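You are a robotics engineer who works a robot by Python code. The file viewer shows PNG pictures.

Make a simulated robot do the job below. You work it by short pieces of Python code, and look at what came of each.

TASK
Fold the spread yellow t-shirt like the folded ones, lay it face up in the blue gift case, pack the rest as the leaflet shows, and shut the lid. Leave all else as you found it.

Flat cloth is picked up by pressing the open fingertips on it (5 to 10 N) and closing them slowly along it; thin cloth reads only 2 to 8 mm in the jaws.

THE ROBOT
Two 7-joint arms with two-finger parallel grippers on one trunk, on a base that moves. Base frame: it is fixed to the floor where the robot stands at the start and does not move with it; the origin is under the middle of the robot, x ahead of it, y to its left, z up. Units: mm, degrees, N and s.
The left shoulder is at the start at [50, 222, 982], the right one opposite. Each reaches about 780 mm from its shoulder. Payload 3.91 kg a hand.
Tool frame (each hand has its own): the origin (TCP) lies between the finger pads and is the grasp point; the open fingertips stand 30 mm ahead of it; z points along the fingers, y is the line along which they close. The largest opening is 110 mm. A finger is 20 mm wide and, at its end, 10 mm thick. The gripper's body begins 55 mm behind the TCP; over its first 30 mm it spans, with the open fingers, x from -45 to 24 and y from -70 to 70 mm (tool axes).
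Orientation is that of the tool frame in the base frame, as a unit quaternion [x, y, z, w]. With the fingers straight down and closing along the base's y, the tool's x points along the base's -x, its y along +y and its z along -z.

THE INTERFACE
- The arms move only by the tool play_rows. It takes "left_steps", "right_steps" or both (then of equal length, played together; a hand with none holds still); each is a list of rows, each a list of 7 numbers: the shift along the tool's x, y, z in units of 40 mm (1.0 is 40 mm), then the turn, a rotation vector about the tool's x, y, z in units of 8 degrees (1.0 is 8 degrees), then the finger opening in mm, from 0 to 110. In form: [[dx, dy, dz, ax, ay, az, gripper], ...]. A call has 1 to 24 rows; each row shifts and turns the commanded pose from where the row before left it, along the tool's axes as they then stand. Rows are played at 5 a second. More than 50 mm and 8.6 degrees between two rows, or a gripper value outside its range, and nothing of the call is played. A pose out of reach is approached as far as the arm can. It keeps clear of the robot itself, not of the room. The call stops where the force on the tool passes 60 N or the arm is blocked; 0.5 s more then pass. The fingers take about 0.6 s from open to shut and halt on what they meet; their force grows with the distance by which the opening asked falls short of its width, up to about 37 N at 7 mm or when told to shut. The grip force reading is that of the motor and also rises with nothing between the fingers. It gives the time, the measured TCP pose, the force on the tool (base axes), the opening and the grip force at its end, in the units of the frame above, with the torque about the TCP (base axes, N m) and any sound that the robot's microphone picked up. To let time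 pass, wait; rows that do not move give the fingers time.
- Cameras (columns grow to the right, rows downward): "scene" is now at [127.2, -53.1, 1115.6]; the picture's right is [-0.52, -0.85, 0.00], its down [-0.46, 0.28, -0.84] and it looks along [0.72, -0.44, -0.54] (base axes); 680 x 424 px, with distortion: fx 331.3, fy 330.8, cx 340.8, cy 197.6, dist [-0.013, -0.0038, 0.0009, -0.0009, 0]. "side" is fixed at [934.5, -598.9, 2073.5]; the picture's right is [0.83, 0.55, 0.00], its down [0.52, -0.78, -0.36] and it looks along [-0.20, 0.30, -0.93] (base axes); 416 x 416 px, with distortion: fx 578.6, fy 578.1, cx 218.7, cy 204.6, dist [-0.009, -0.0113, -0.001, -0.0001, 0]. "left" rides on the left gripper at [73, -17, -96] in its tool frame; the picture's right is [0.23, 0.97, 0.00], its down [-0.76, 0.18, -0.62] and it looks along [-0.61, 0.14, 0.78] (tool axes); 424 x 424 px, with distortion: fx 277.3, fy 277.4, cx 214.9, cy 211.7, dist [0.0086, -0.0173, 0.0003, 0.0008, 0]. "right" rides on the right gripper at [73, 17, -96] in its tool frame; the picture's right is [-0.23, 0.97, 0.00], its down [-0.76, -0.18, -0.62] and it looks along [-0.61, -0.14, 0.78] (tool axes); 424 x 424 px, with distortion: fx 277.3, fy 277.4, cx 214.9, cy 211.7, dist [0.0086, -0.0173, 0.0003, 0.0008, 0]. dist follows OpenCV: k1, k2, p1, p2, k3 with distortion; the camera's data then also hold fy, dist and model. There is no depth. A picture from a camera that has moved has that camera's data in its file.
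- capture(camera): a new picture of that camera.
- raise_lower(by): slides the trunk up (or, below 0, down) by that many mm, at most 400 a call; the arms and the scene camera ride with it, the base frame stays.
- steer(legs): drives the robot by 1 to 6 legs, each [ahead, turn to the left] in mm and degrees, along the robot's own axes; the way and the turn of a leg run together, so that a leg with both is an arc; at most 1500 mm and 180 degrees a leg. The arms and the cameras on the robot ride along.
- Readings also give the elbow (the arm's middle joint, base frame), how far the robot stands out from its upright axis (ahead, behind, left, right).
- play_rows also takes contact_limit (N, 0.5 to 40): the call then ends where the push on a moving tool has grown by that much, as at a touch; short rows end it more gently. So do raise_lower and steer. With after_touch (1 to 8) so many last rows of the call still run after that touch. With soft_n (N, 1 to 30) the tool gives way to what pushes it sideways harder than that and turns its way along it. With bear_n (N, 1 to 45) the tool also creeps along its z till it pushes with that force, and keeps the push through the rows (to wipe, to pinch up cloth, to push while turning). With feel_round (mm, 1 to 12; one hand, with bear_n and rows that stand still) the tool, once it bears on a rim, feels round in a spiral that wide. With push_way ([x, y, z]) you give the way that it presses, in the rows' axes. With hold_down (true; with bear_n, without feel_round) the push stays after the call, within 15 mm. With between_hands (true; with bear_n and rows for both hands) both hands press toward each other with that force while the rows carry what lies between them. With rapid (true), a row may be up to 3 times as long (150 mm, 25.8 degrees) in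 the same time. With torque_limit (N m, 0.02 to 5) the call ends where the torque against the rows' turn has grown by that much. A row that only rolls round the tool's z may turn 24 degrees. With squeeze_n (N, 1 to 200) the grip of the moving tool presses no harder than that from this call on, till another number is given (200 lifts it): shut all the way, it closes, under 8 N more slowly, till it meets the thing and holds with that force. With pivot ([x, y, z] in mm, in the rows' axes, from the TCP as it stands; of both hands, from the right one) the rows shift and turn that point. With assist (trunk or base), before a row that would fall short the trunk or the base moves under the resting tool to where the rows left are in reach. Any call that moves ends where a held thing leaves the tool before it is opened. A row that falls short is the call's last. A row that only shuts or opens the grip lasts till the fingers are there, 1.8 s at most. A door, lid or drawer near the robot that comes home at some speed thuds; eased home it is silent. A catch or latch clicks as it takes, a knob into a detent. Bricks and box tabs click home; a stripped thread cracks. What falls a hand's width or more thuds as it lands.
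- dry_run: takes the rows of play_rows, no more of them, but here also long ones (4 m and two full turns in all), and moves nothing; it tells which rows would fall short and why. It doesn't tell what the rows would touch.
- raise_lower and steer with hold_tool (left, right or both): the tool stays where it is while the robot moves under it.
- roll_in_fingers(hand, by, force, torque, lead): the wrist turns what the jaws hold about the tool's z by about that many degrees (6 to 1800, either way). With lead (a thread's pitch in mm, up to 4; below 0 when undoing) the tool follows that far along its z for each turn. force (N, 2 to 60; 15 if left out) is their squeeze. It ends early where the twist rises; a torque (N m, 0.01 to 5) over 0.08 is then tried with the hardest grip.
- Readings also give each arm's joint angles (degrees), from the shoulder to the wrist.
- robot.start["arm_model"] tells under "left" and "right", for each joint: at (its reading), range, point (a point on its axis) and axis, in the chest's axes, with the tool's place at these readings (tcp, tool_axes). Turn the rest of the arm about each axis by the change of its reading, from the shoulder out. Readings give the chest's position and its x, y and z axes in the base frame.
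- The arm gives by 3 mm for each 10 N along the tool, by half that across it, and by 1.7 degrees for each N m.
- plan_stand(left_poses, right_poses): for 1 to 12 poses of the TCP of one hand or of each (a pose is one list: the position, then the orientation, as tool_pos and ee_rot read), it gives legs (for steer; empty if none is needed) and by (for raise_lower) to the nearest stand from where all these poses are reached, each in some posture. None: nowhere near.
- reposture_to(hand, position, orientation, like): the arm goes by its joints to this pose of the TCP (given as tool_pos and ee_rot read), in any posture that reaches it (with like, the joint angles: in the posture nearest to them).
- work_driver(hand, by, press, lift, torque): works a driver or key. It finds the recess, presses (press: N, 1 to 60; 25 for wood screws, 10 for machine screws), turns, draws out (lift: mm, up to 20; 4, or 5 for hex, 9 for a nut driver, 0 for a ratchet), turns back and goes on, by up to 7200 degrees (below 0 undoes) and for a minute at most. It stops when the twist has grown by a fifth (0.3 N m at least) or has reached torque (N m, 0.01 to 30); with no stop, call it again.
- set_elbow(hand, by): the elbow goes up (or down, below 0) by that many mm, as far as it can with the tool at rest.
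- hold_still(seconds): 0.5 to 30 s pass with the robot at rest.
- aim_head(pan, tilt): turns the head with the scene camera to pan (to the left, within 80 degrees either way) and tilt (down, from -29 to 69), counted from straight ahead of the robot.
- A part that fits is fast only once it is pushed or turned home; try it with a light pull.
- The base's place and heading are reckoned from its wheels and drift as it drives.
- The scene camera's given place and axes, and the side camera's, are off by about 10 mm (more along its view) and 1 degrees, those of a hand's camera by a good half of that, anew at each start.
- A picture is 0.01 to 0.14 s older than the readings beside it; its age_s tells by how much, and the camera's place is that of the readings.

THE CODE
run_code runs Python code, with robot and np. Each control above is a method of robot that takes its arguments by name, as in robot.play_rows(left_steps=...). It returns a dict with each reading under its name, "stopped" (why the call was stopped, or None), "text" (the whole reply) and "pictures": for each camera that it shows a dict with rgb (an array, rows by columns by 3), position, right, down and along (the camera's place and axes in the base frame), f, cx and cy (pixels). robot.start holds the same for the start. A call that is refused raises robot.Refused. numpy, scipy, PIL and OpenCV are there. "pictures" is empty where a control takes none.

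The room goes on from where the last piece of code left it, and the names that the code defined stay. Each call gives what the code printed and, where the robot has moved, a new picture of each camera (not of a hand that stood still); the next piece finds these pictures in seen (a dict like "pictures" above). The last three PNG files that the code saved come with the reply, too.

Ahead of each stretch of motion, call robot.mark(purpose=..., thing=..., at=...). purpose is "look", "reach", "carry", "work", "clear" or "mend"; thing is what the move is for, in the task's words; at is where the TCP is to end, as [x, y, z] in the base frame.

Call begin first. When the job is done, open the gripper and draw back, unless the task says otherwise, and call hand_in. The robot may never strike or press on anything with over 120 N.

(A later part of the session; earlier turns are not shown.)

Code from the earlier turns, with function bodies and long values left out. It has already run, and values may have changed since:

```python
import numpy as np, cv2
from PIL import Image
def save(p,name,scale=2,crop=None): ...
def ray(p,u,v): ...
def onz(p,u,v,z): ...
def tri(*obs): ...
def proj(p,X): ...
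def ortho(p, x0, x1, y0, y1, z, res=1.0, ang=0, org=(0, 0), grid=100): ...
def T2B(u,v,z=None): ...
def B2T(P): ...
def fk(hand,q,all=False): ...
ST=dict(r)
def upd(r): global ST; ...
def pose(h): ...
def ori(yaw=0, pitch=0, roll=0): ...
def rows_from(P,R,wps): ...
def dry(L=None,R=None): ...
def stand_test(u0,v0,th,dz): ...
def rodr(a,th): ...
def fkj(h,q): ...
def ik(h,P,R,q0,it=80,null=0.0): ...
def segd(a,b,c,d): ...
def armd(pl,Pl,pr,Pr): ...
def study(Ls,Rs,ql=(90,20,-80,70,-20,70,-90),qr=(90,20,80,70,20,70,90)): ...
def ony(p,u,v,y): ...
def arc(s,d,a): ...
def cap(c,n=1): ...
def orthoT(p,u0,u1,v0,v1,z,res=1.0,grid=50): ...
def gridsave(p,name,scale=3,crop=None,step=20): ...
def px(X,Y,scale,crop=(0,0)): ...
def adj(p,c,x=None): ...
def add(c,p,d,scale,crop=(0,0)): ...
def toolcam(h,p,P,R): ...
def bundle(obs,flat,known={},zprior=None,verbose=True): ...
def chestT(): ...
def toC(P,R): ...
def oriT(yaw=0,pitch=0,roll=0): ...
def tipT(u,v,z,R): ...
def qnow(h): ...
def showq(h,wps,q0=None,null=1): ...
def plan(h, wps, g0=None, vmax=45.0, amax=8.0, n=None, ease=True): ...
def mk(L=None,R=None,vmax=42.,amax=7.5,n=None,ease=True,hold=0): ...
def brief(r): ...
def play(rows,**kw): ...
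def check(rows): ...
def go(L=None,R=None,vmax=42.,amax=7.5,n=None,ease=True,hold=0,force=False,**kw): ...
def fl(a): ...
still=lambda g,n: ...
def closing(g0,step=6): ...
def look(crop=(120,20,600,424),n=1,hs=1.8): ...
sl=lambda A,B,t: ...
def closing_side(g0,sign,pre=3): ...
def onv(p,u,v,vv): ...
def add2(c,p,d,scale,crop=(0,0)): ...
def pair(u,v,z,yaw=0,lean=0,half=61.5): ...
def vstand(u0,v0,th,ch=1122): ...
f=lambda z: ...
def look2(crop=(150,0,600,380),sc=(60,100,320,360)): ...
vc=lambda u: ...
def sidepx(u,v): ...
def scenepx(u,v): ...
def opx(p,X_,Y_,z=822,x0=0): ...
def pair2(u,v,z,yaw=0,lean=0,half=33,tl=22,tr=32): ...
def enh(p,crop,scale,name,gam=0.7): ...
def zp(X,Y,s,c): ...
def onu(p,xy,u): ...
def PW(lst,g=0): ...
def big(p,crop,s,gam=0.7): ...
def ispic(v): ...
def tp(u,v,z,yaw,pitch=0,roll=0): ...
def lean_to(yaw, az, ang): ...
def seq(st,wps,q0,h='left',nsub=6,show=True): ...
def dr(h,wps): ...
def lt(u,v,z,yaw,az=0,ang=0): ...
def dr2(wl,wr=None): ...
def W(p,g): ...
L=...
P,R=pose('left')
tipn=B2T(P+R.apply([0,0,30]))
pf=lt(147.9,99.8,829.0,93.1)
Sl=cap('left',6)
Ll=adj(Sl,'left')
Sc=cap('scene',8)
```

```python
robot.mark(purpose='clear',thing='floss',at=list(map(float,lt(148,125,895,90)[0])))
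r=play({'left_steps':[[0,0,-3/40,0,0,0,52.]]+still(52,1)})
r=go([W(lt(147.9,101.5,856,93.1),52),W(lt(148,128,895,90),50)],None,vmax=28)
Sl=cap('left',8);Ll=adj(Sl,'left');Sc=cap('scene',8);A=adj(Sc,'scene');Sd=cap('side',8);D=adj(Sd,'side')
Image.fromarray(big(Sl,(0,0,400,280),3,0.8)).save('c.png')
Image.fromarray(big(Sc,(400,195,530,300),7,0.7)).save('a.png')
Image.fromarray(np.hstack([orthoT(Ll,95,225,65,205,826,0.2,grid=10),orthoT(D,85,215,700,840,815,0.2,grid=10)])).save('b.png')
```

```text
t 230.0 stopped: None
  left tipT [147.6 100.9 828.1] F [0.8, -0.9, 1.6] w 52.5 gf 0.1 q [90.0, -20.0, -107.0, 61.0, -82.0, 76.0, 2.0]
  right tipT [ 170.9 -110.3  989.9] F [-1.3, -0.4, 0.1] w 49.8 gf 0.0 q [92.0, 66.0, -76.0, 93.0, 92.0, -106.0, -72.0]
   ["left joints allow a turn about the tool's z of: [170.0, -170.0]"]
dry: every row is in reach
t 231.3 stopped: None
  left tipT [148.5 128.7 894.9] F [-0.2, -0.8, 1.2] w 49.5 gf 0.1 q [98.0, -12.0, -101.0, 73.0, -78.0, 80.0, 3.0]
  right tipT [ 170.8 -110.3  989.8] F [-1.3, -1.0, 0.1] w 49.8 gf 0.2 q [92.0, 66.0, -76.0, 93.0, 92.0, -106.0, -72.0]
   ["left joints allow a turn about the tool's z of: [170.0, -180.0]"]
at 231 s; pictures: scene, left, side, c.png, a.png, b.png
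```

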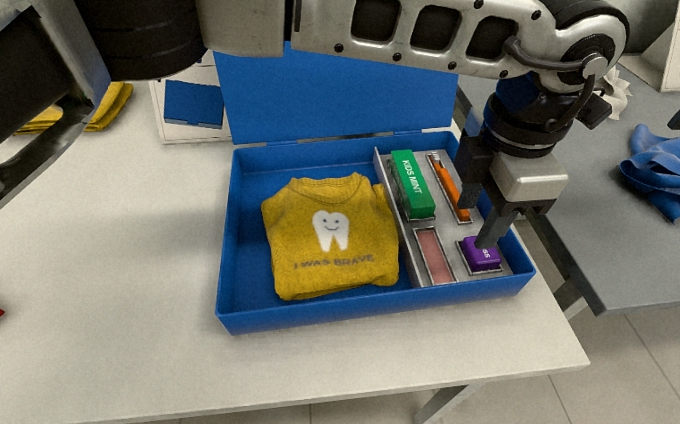

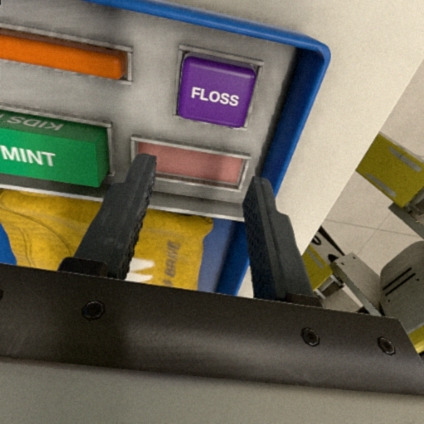

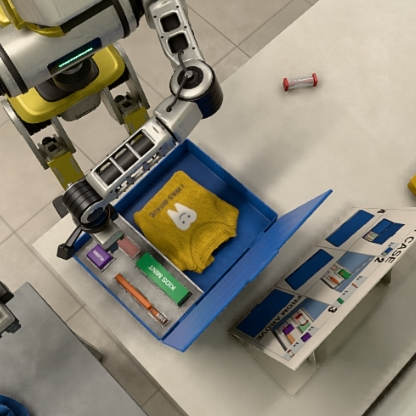

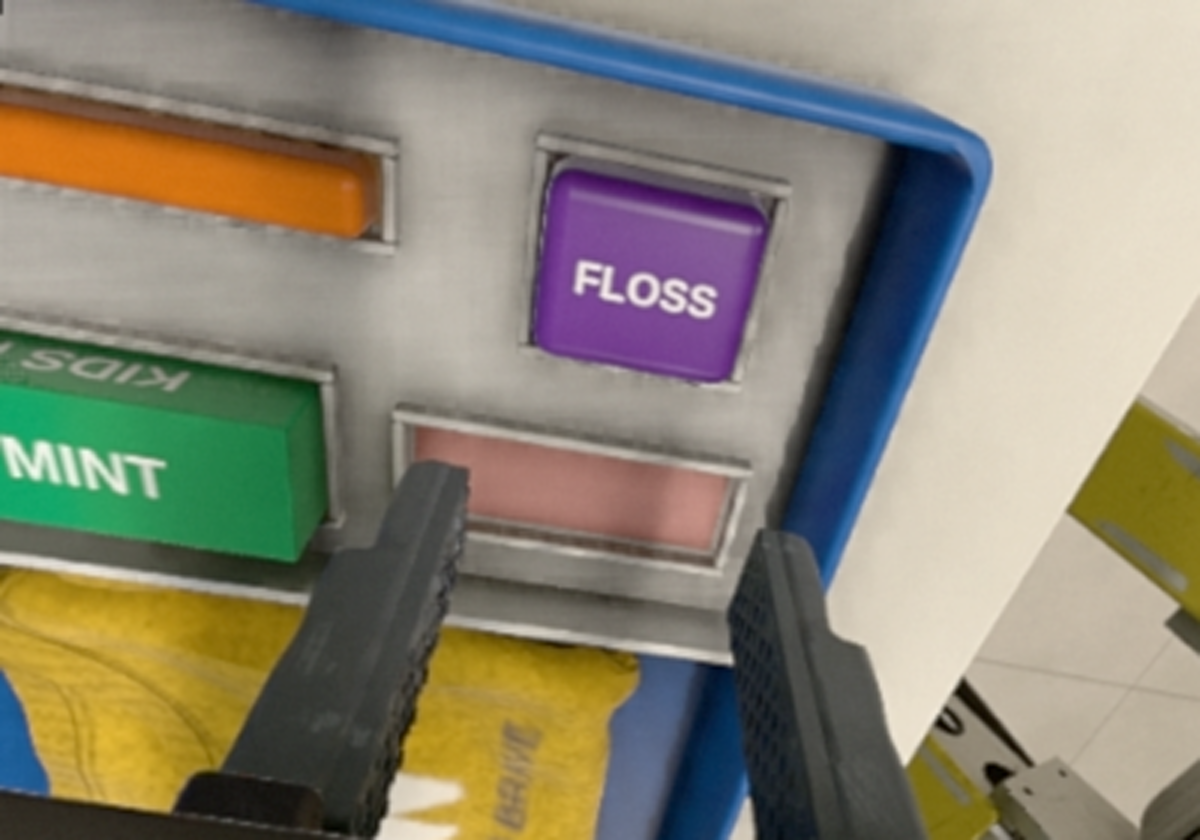

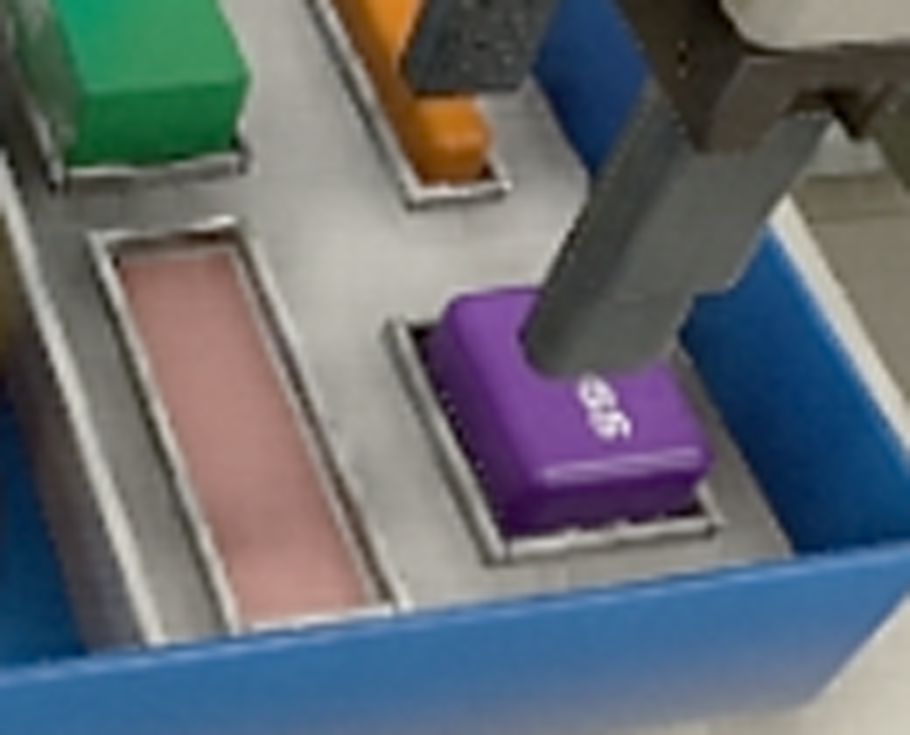

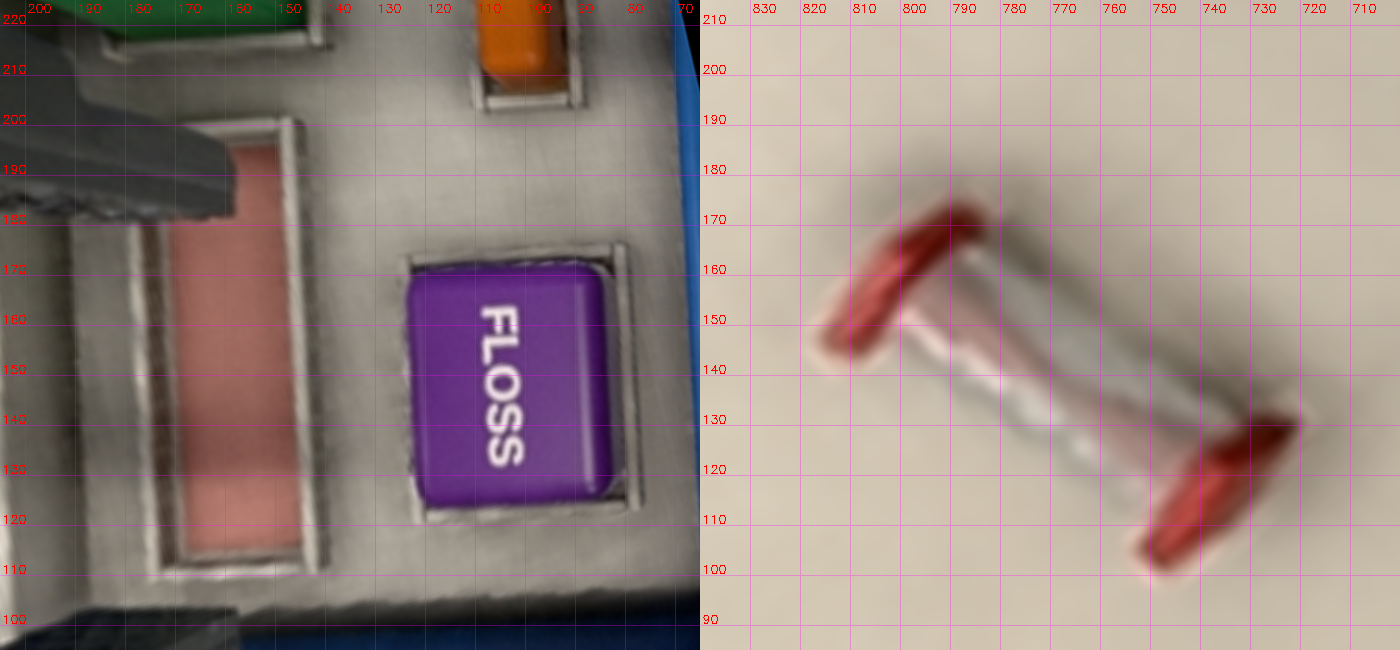

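```python
L=[W(lt(150,430,915,72),46),W(lt(143,700,890,57),44),W(lt(141,768,860,54),44)]
robot.mark(purpose='reach',thing='timer',at=list(map(float,lt(141,768,808,54)[0])))
r=go(L,None,vmax=44,hold=1)
Sl=cap('left',8);Ll=adj(Sl,'left');LT1=Ll
Image.fromarray(big(Sl,(100,20,330,260),4,1.0)).save('c.png')
def orthoR(p,cu,cv,yaw,ha,hb,z,res=0.15,grid=5):
    # picture up = direction yaw, picture left = yaw+90
    a=np.arange(ha,-ha,-res);b=np.arange(hb,-hb,-res);B,Aa=np.meshgrid(b,a);c,s=np.cos(np.radians(yaw)),np.sin(np.radians(yaw))
    U=cu+Aa*c-B*s;V=cv+Aa*s+B*c
    o=T2B(0,0,z);eu=T2B(1,0,z)-o;ev=T2B(0,1,z)-o
    X=o+U.reshape(-1,1)*eu+V.reshape(-1,1)*ev;q=proj(p,X).reshape(*U.shape,2).astype(np.float32)
    im=cv2.remap(p['rgb'],q[...,0],q[...,1],cv2.INTER_CUBIC).copy()
    for t in np.arange(-100,101,grid):
        y=int(round((ha-t)/res));x=int(round((hb-t)/res));col=(255,0,255) if t else (0,255,255)
        if 0<=y<im.shape[0]:
            im[y]=im[y]*0.6+np.array(col)*0.4
            if t%10==0: cv2.putText(im,str(t),(2,y-2),0,0.4,(255,0,0))
        if 0<=x<im.shape[1]:
            im[:,x]=im[:,x]*0.6+np.array(col)*0.4
            if t%10==0: cv2.putText(im,str(t),(x+2,12),0,0.4,(255,0,0))
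    return im
Image.fromarray(np.hstack([orthoR(Ll,141,768,54,55,28,z) for z in(801,813,825)])).save('a.png')
```

```text
dry: every row is in reach
t 235.4 stopped: None
  left tipT [142.6 768.4 861.6] F [0.5, -0.6, 0.5] w 43.5 gf 0.1 q [108.0, 105.0, -112.0, 114.0, -96.0, 88.0, -108.0]
  right tipT [ 170.9 -110.3  989.6] F [-0.9, 0.8, 0.8] w 49.8 gf 0.0 q [92.0, 66.0, -76.0, 93.0, 92.0, -106.0, -72.0]
   ["left joints allow a turn about the tool's z of: [60.0, -280.0]"]
at 235 s; pictures: scene, left, side, c.png, a.png
```

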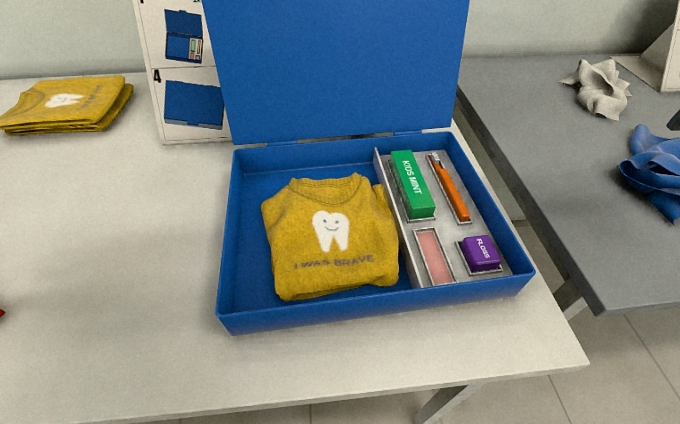

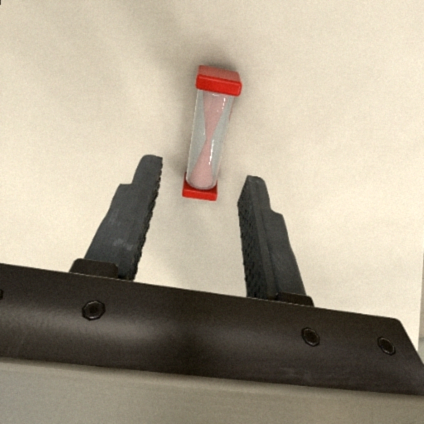

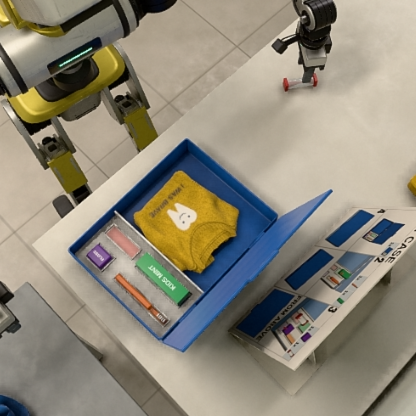

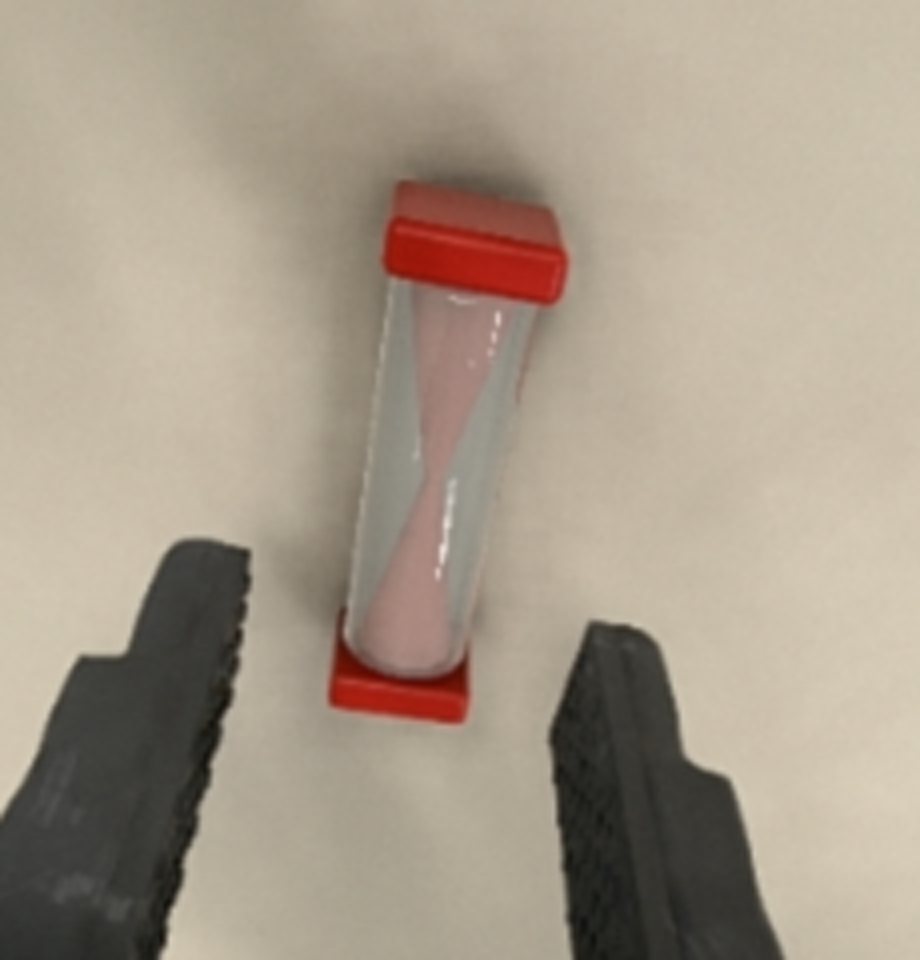

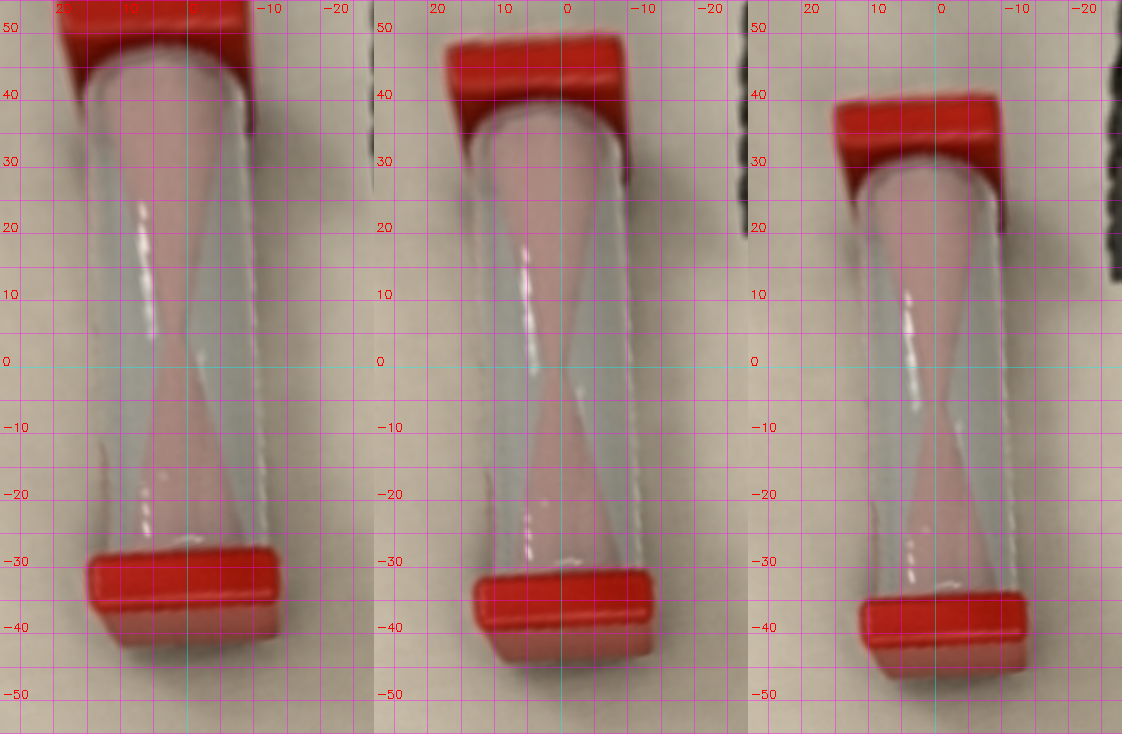

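```python
g=lt(139.6,768.5,808.5,56.8)
r=go([W(lt(139.8,768.5,832,56.8),40),W(g,36)],None,vmax=18)
r=play({'left_steps':still(0,1)},squeeze_n=9)
Sl=cap('left',8);Ll=adj(Sl,'left');GT=pose('left');LT2=Ll
P,R=GT;tipn=B2T(P+R.apply([0,0,30]));print(tipn,'rot err',np.degrees((R*g[1].inv()).as_rotvec()).round(2))
Image.fromarray(big(Sl,(100,40,330,280),4,1.0)).save('c.png')
Image.fromarray(np.hstack([orthoR(Ll,tipn[0],tipn[1],56.8,55,28,z) for z in(801,813,825)])).save('a.png')
```

```text
dry: every row is in reach
t 236.8 stopped: None
  left tipT [140.2 768.  808.8] F [1.4, -0.7, 1.7] w 34.8 gf 0.1 q [103.0, 104.0, -119.0, 112.0, -99.0, 76.0, -105.0]
  right tipT [ 170.9 -110.2  989.8] F [-1.0, 0.6, 0.7] w 49.8 gf 0.0 q [92.0, 66.0, -76.0, 93.0, 92.0, -106.0, -72.0]
   ["left joints allow a turn about the tool's z of: [60.0, -270.0]"]
t 238.0 stopped: None
  left tipT [140.2 768.1 808.9] F [1.4, -0.7, 1.7] w 22.2 gf 9.2 q [103.0, 104.0, -119.0, 112.0, -99.0, 76.0, -105.0]
  right tipT [ 170.9 -110.2  989.8] F [-1.0, 0.7, 0.7] w 49.8 gf 0.1 q [92.0, 66.0, -76.0, 93.0, 92.0, -106.0, -72.0]
   ["left joints allow a turn about the tool's z of: [60.0, -270.0]"]
[140.2 768.1 808.9] rot err [-0.1 -0.  -0.3]
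at 238 s; pictures: scene, left, side, c.png, a.png
```

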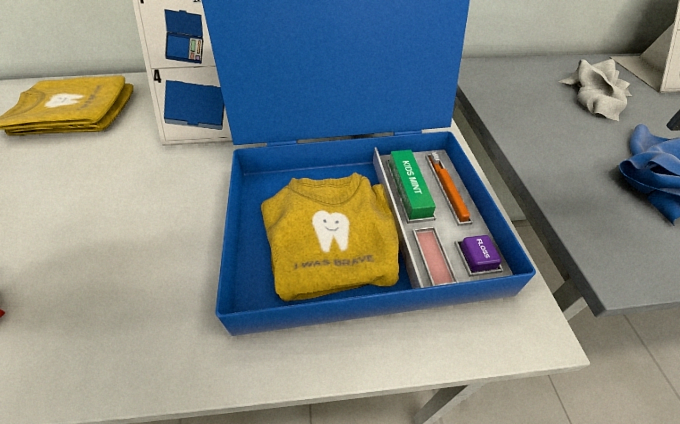

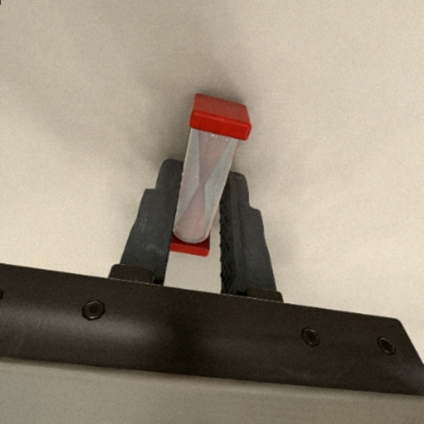

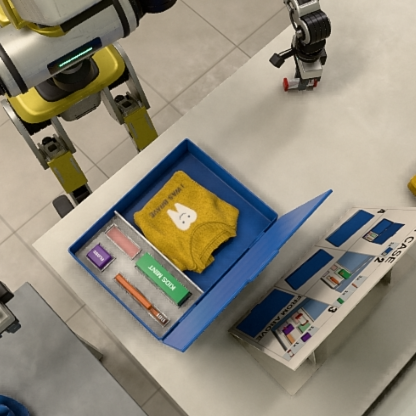

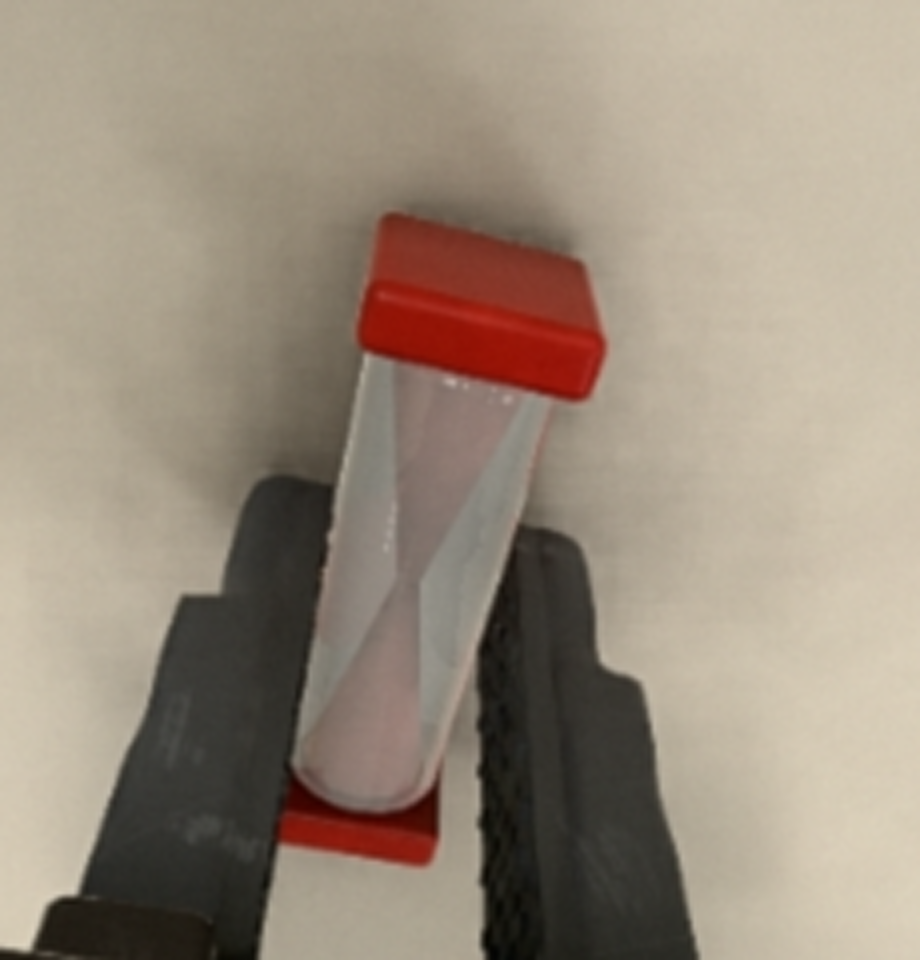

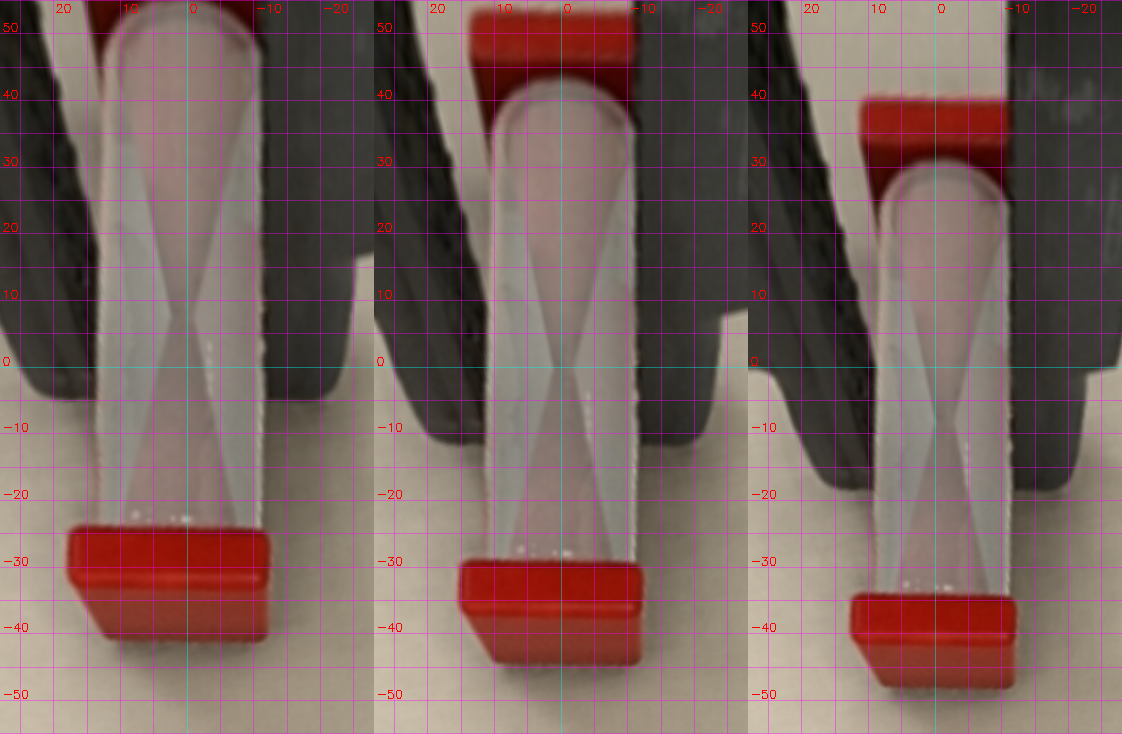

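```python
pt=lt(154.9,160.4,845,3.7)
L=[W(lt(141,755,865,55),0),W(lt(150,500,912,36),0),W(lt(156,260,905,12),0),W(lt(156,168,880,4),0),W(pt,0)]
robot.mark(purpose='carry',thing='timer',at=list(map(float,lt(154.9,160.4,829,3.7)[0])))
r=go(L,None,vmax=42,hold=1)
Sl=cap('left',8);Ll=adj(Sl,'left');Sc=cap('scene',6);A=adj(Sc,'scene')
Image.fromarray(big(Sl,(100,20,330,280),4,1.0)).save('c.png')
P,R=pose('left');tipn=B2T(P+R.apply([0,0,30]));print(tipn,'rot err',np.degrees((R*pt[1].inv()).as_rotvec()).round(2))
Image.fromarray(np.hstack([orthoR(Ll,154.6,160.8,3.0,55,28,z) for z in(tipn[2]-8,tipn[2]+16,826)])).save('a.png')
```

```text
dry: every row is in reach
t 242.7 stopped: None
  left tipT [155.8 159.7 845.5] F [1.6, -1.1, 1.2] w 22.2 gf 8.7 q [93.0, -7.0, -104.0, 78.0, -84.0, 77.0, -83.0]
  right tipT [ 170.9 -110.3  989.7] F [-0.3, 1.7, 0.6] w 49.8 gf 0.1 q [92.0, 66.0, -76.0, 93.0, 92.0, -106.0, -72.0]
   ["left joints allow a turn about the tool's z of: [90.0, -260.0]"]
[155.8 159.7 845.5] rot err [0.  0.1 0. ]
at 243 s; pictures: scene, left, side, c.png, a.png
```

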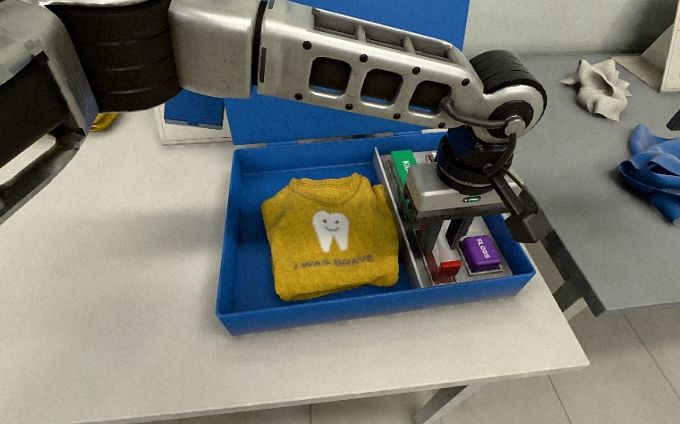

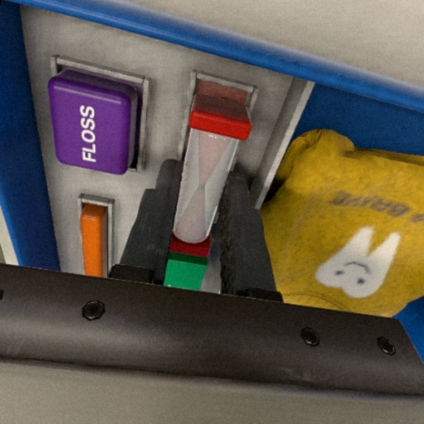

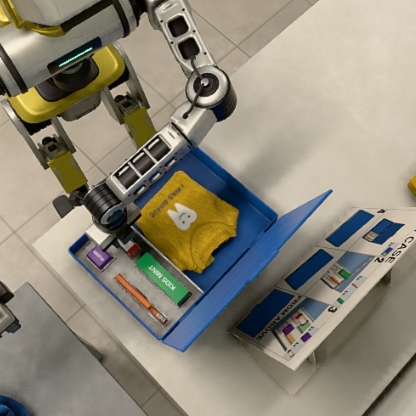

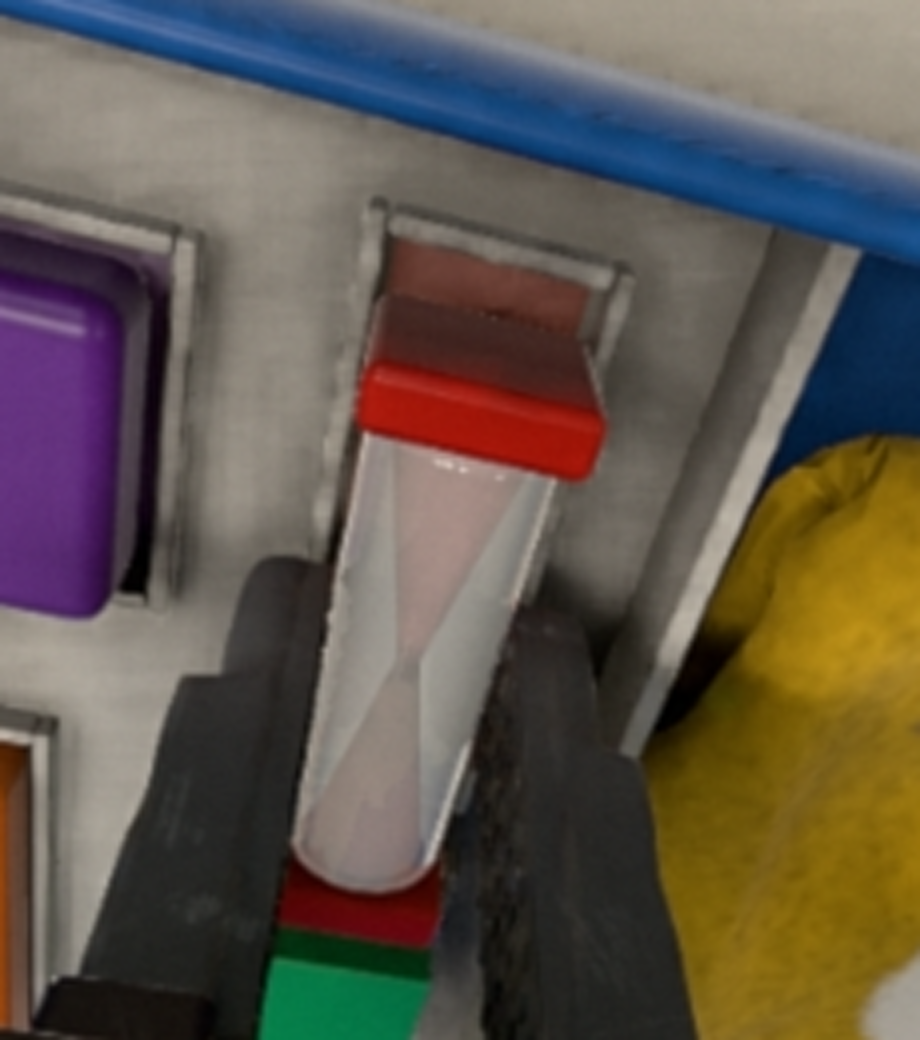

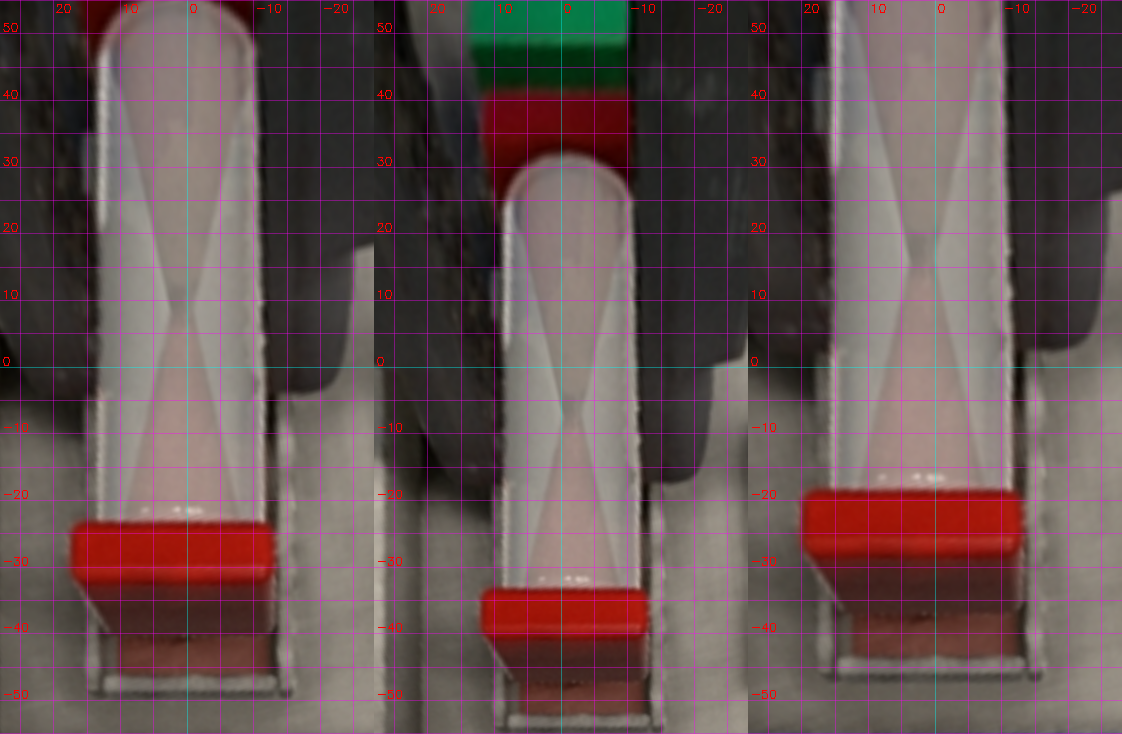

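```python
pt=lt(154.3,160.7,829.3,3.7)
r=go([W(lt(154.3,160.7,838,3.7),0),W(pt,0)],None,n=6,hold=1)
Sl=cap('left',6);Ll=adj(Sl,'left');Sc=cap('scene',8);A=adj(Sc,'scene')
Image.fromarray(big(Sl,(130,60,300,280),4,0.8)).save('c.png')
Image.fromarray(big(Sc,(400,205,510,300),8,0.7)).save('a.png')
```

```text
dry: every row is in reach
t 244.3 stopped: None
  left tipT [154.1 161.2 829. ] F [0.8, 0.0, 0.8] w 22.2 gf 8.6 q [91.0, -7.0, -105.0, 78.0, -86.0, 75.0, -82.0]
  right tipT [ 170.9 -110.2  989.8] F [-0.3, 1.8, 0.6] w 49.8 gf 0.1 q [92.0, 66.0, -76.0, 93.0, 92.0, -106.0, -72.0]
   ["left joints allow a turn about the tool's z of: [90.0, -260.0]"]
at 244 s; pictures: scene, left, side, c.png, a.png
```

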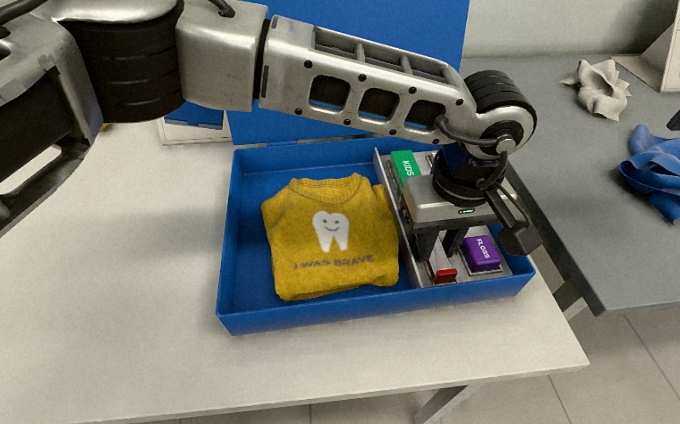

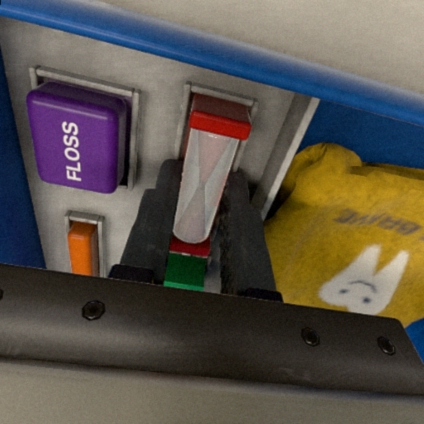

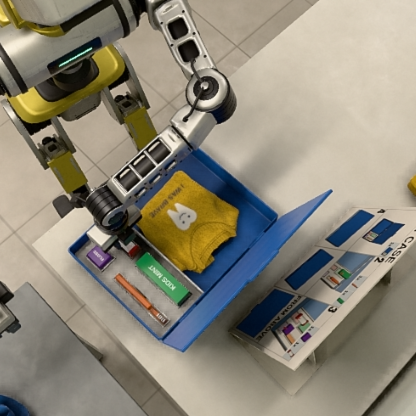

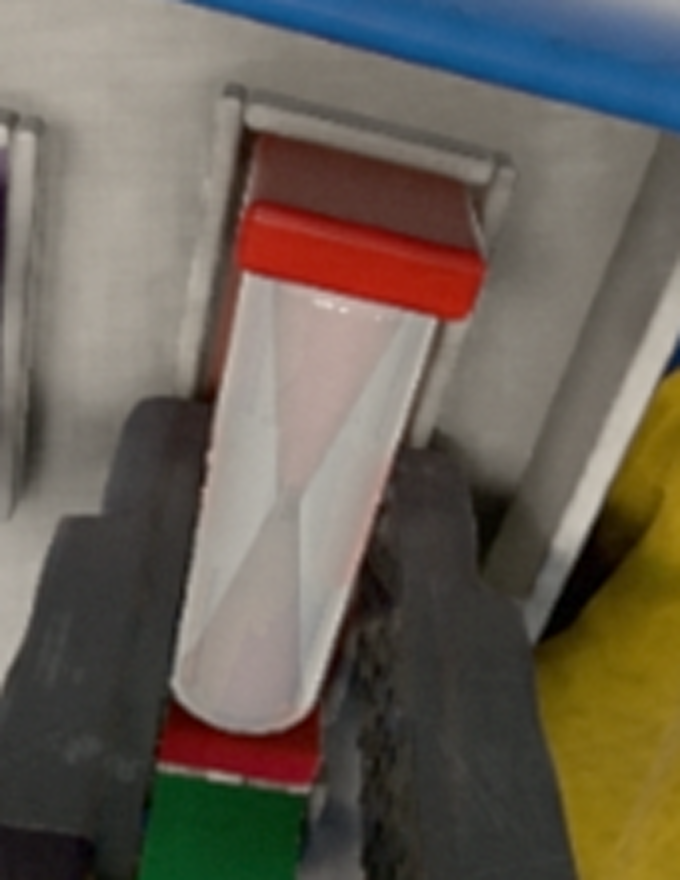

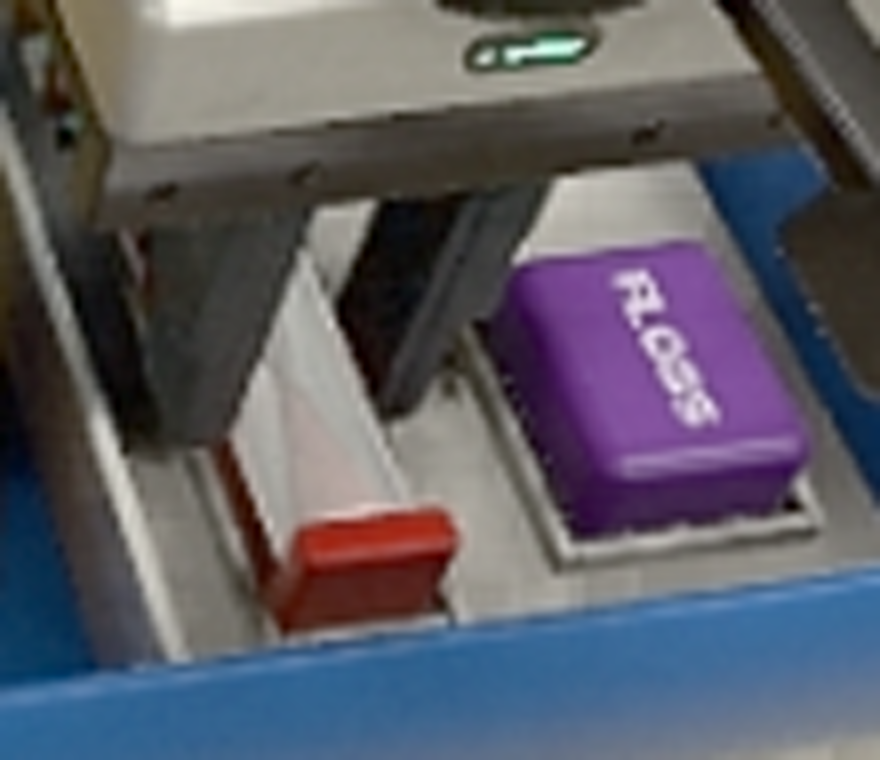

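```python
robot.mark(purpose='clear',thing='timer',at=list(map(float,lt(165,330,985,20)[0])))
r=play({'left_steps':still(30,2)})
r=go([W(lt(154.2,161.2,862,3.7),30),W(lt(158,215,925,8),38),W(lt(175,400,985,20),46)],None,vmax=38)
Sc=cap('scene',10);Sd=cap('side',10);FIN={'scene':Sc,'side':Sd}
Image.fromarray(big(Sc,(215,130,545,335),3.6,0.8)).save('a.png')
Image.fromarray(orthoT(adj(Sd,'side'),60,400,40,470,832,0.45,grid=1000)).save('b.png')
```

```text
t 245.0 stopped: None
  left tipT [153.9 161.2 829.1] F [1.2, -0.3, 1.8] w 30.3 gf 0.0 q [91.0, -7.0, -105.0, 79.0, -86.0, 75.0, -82.0]
  right tipT [ 170.9 -110.2  989.8] F [-0.3, 1.8, 0.7] w 49.8 gf 0.0 q [92.0, 66.0, -76.0, 93.0, 92.0, -106.0, -72.0]
   ["left joints allow a turn about the tool's z of: [90.0, -260.0]"]
dry: every row is in reach
t 247.6 stopped: None
  left tipT [174.8 399.8 984.8] F [0.8, -0.4, 0.8] w 47.1 gf 0.1 q [110.0, 41.0, -95.0, 116.0, -74.0, 90.0, -76.0]
  right tipT [ 170.8 -110.3  989.7] F [0.5, 0.9, 0.2] w 49.8 gf 0.1 q [92.0, 66.0, -76.0, 93.0, 92.0, -106.0, -72.0]
   ["left joints allow a turn about the tool's z of: [90.0, -270.0]"]
at 248 s; pictures: scene, left, side, a.png, b.png
```

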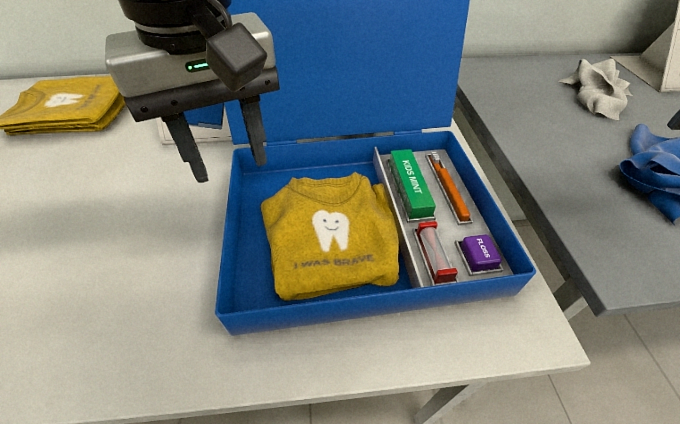

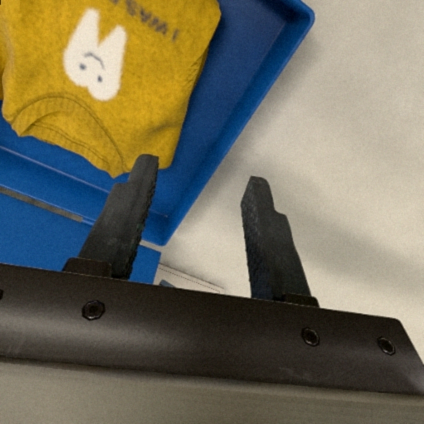

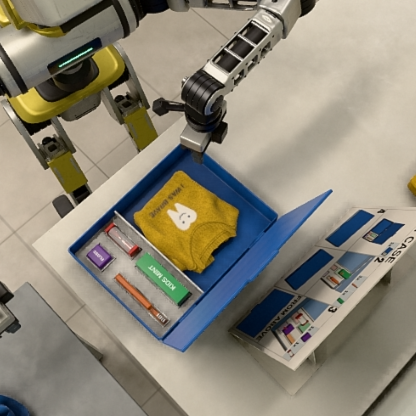

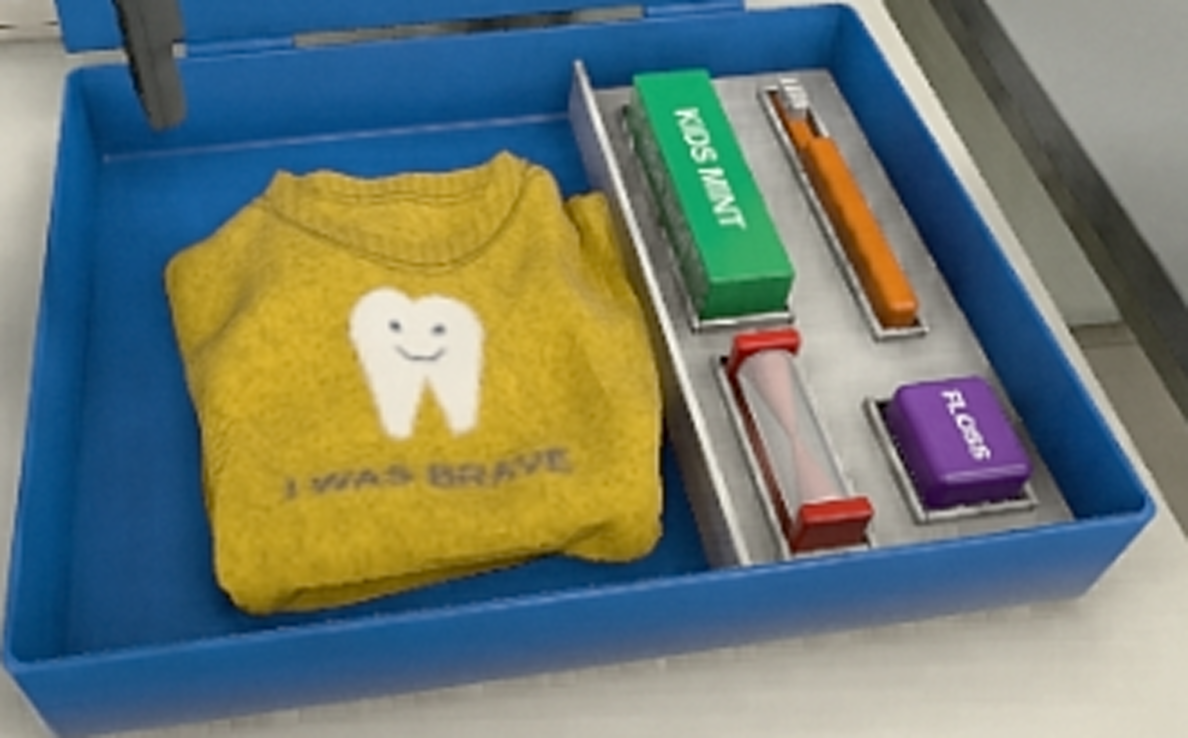

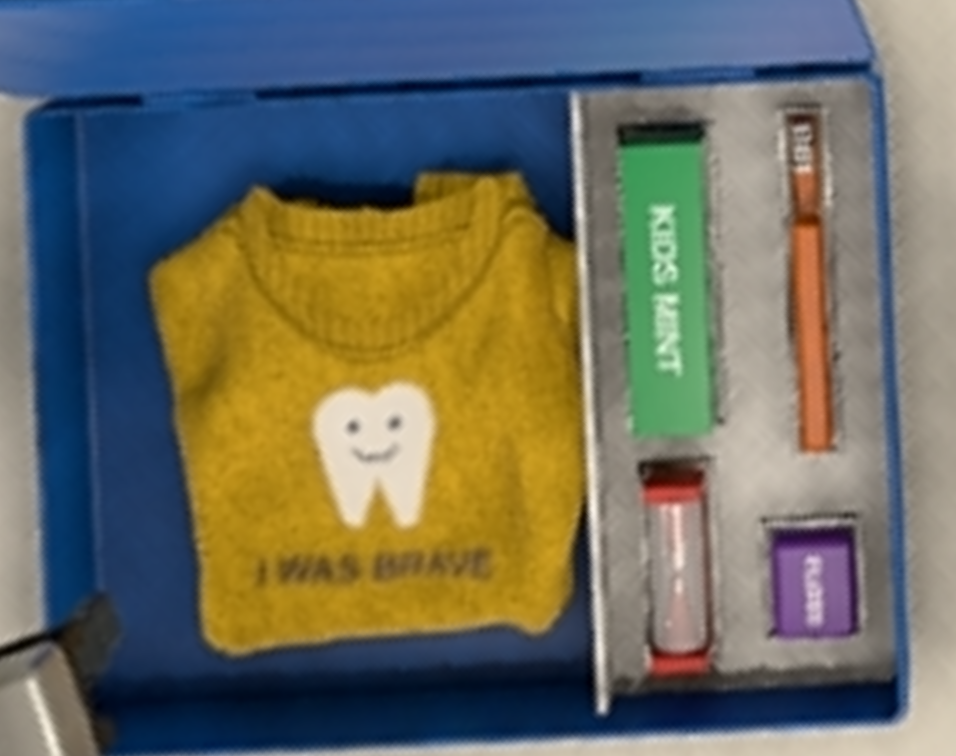

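```python
robot.mark(purpose='look',thing='lid',at=list(map(float,pose('left')[0])))
r=upd(robot.aim_head(pan=1,tilt=32))
Sc=cap('scene',12);A=adj(Sc,'scene');Sd=cap('side',12);D=adj(Sd,'side')
print(ST['stands out'],ST['chest position'],ST['trunk travel left (down, up)'])
Image.fromarray(big(Sc,(170,0,560,424),2.5,0.9)).save('a.png')
Image.fromarray(big(Sd,(150,175,345,365),6,0.9)).save('b.png')
```

```text
[500.0, 290.0, 460.0, 550.0] [230.9, -143.4, 1119.9] [-362.0, 120.0]
at 249 s; pictures: scene, side, a.png, b.png
```

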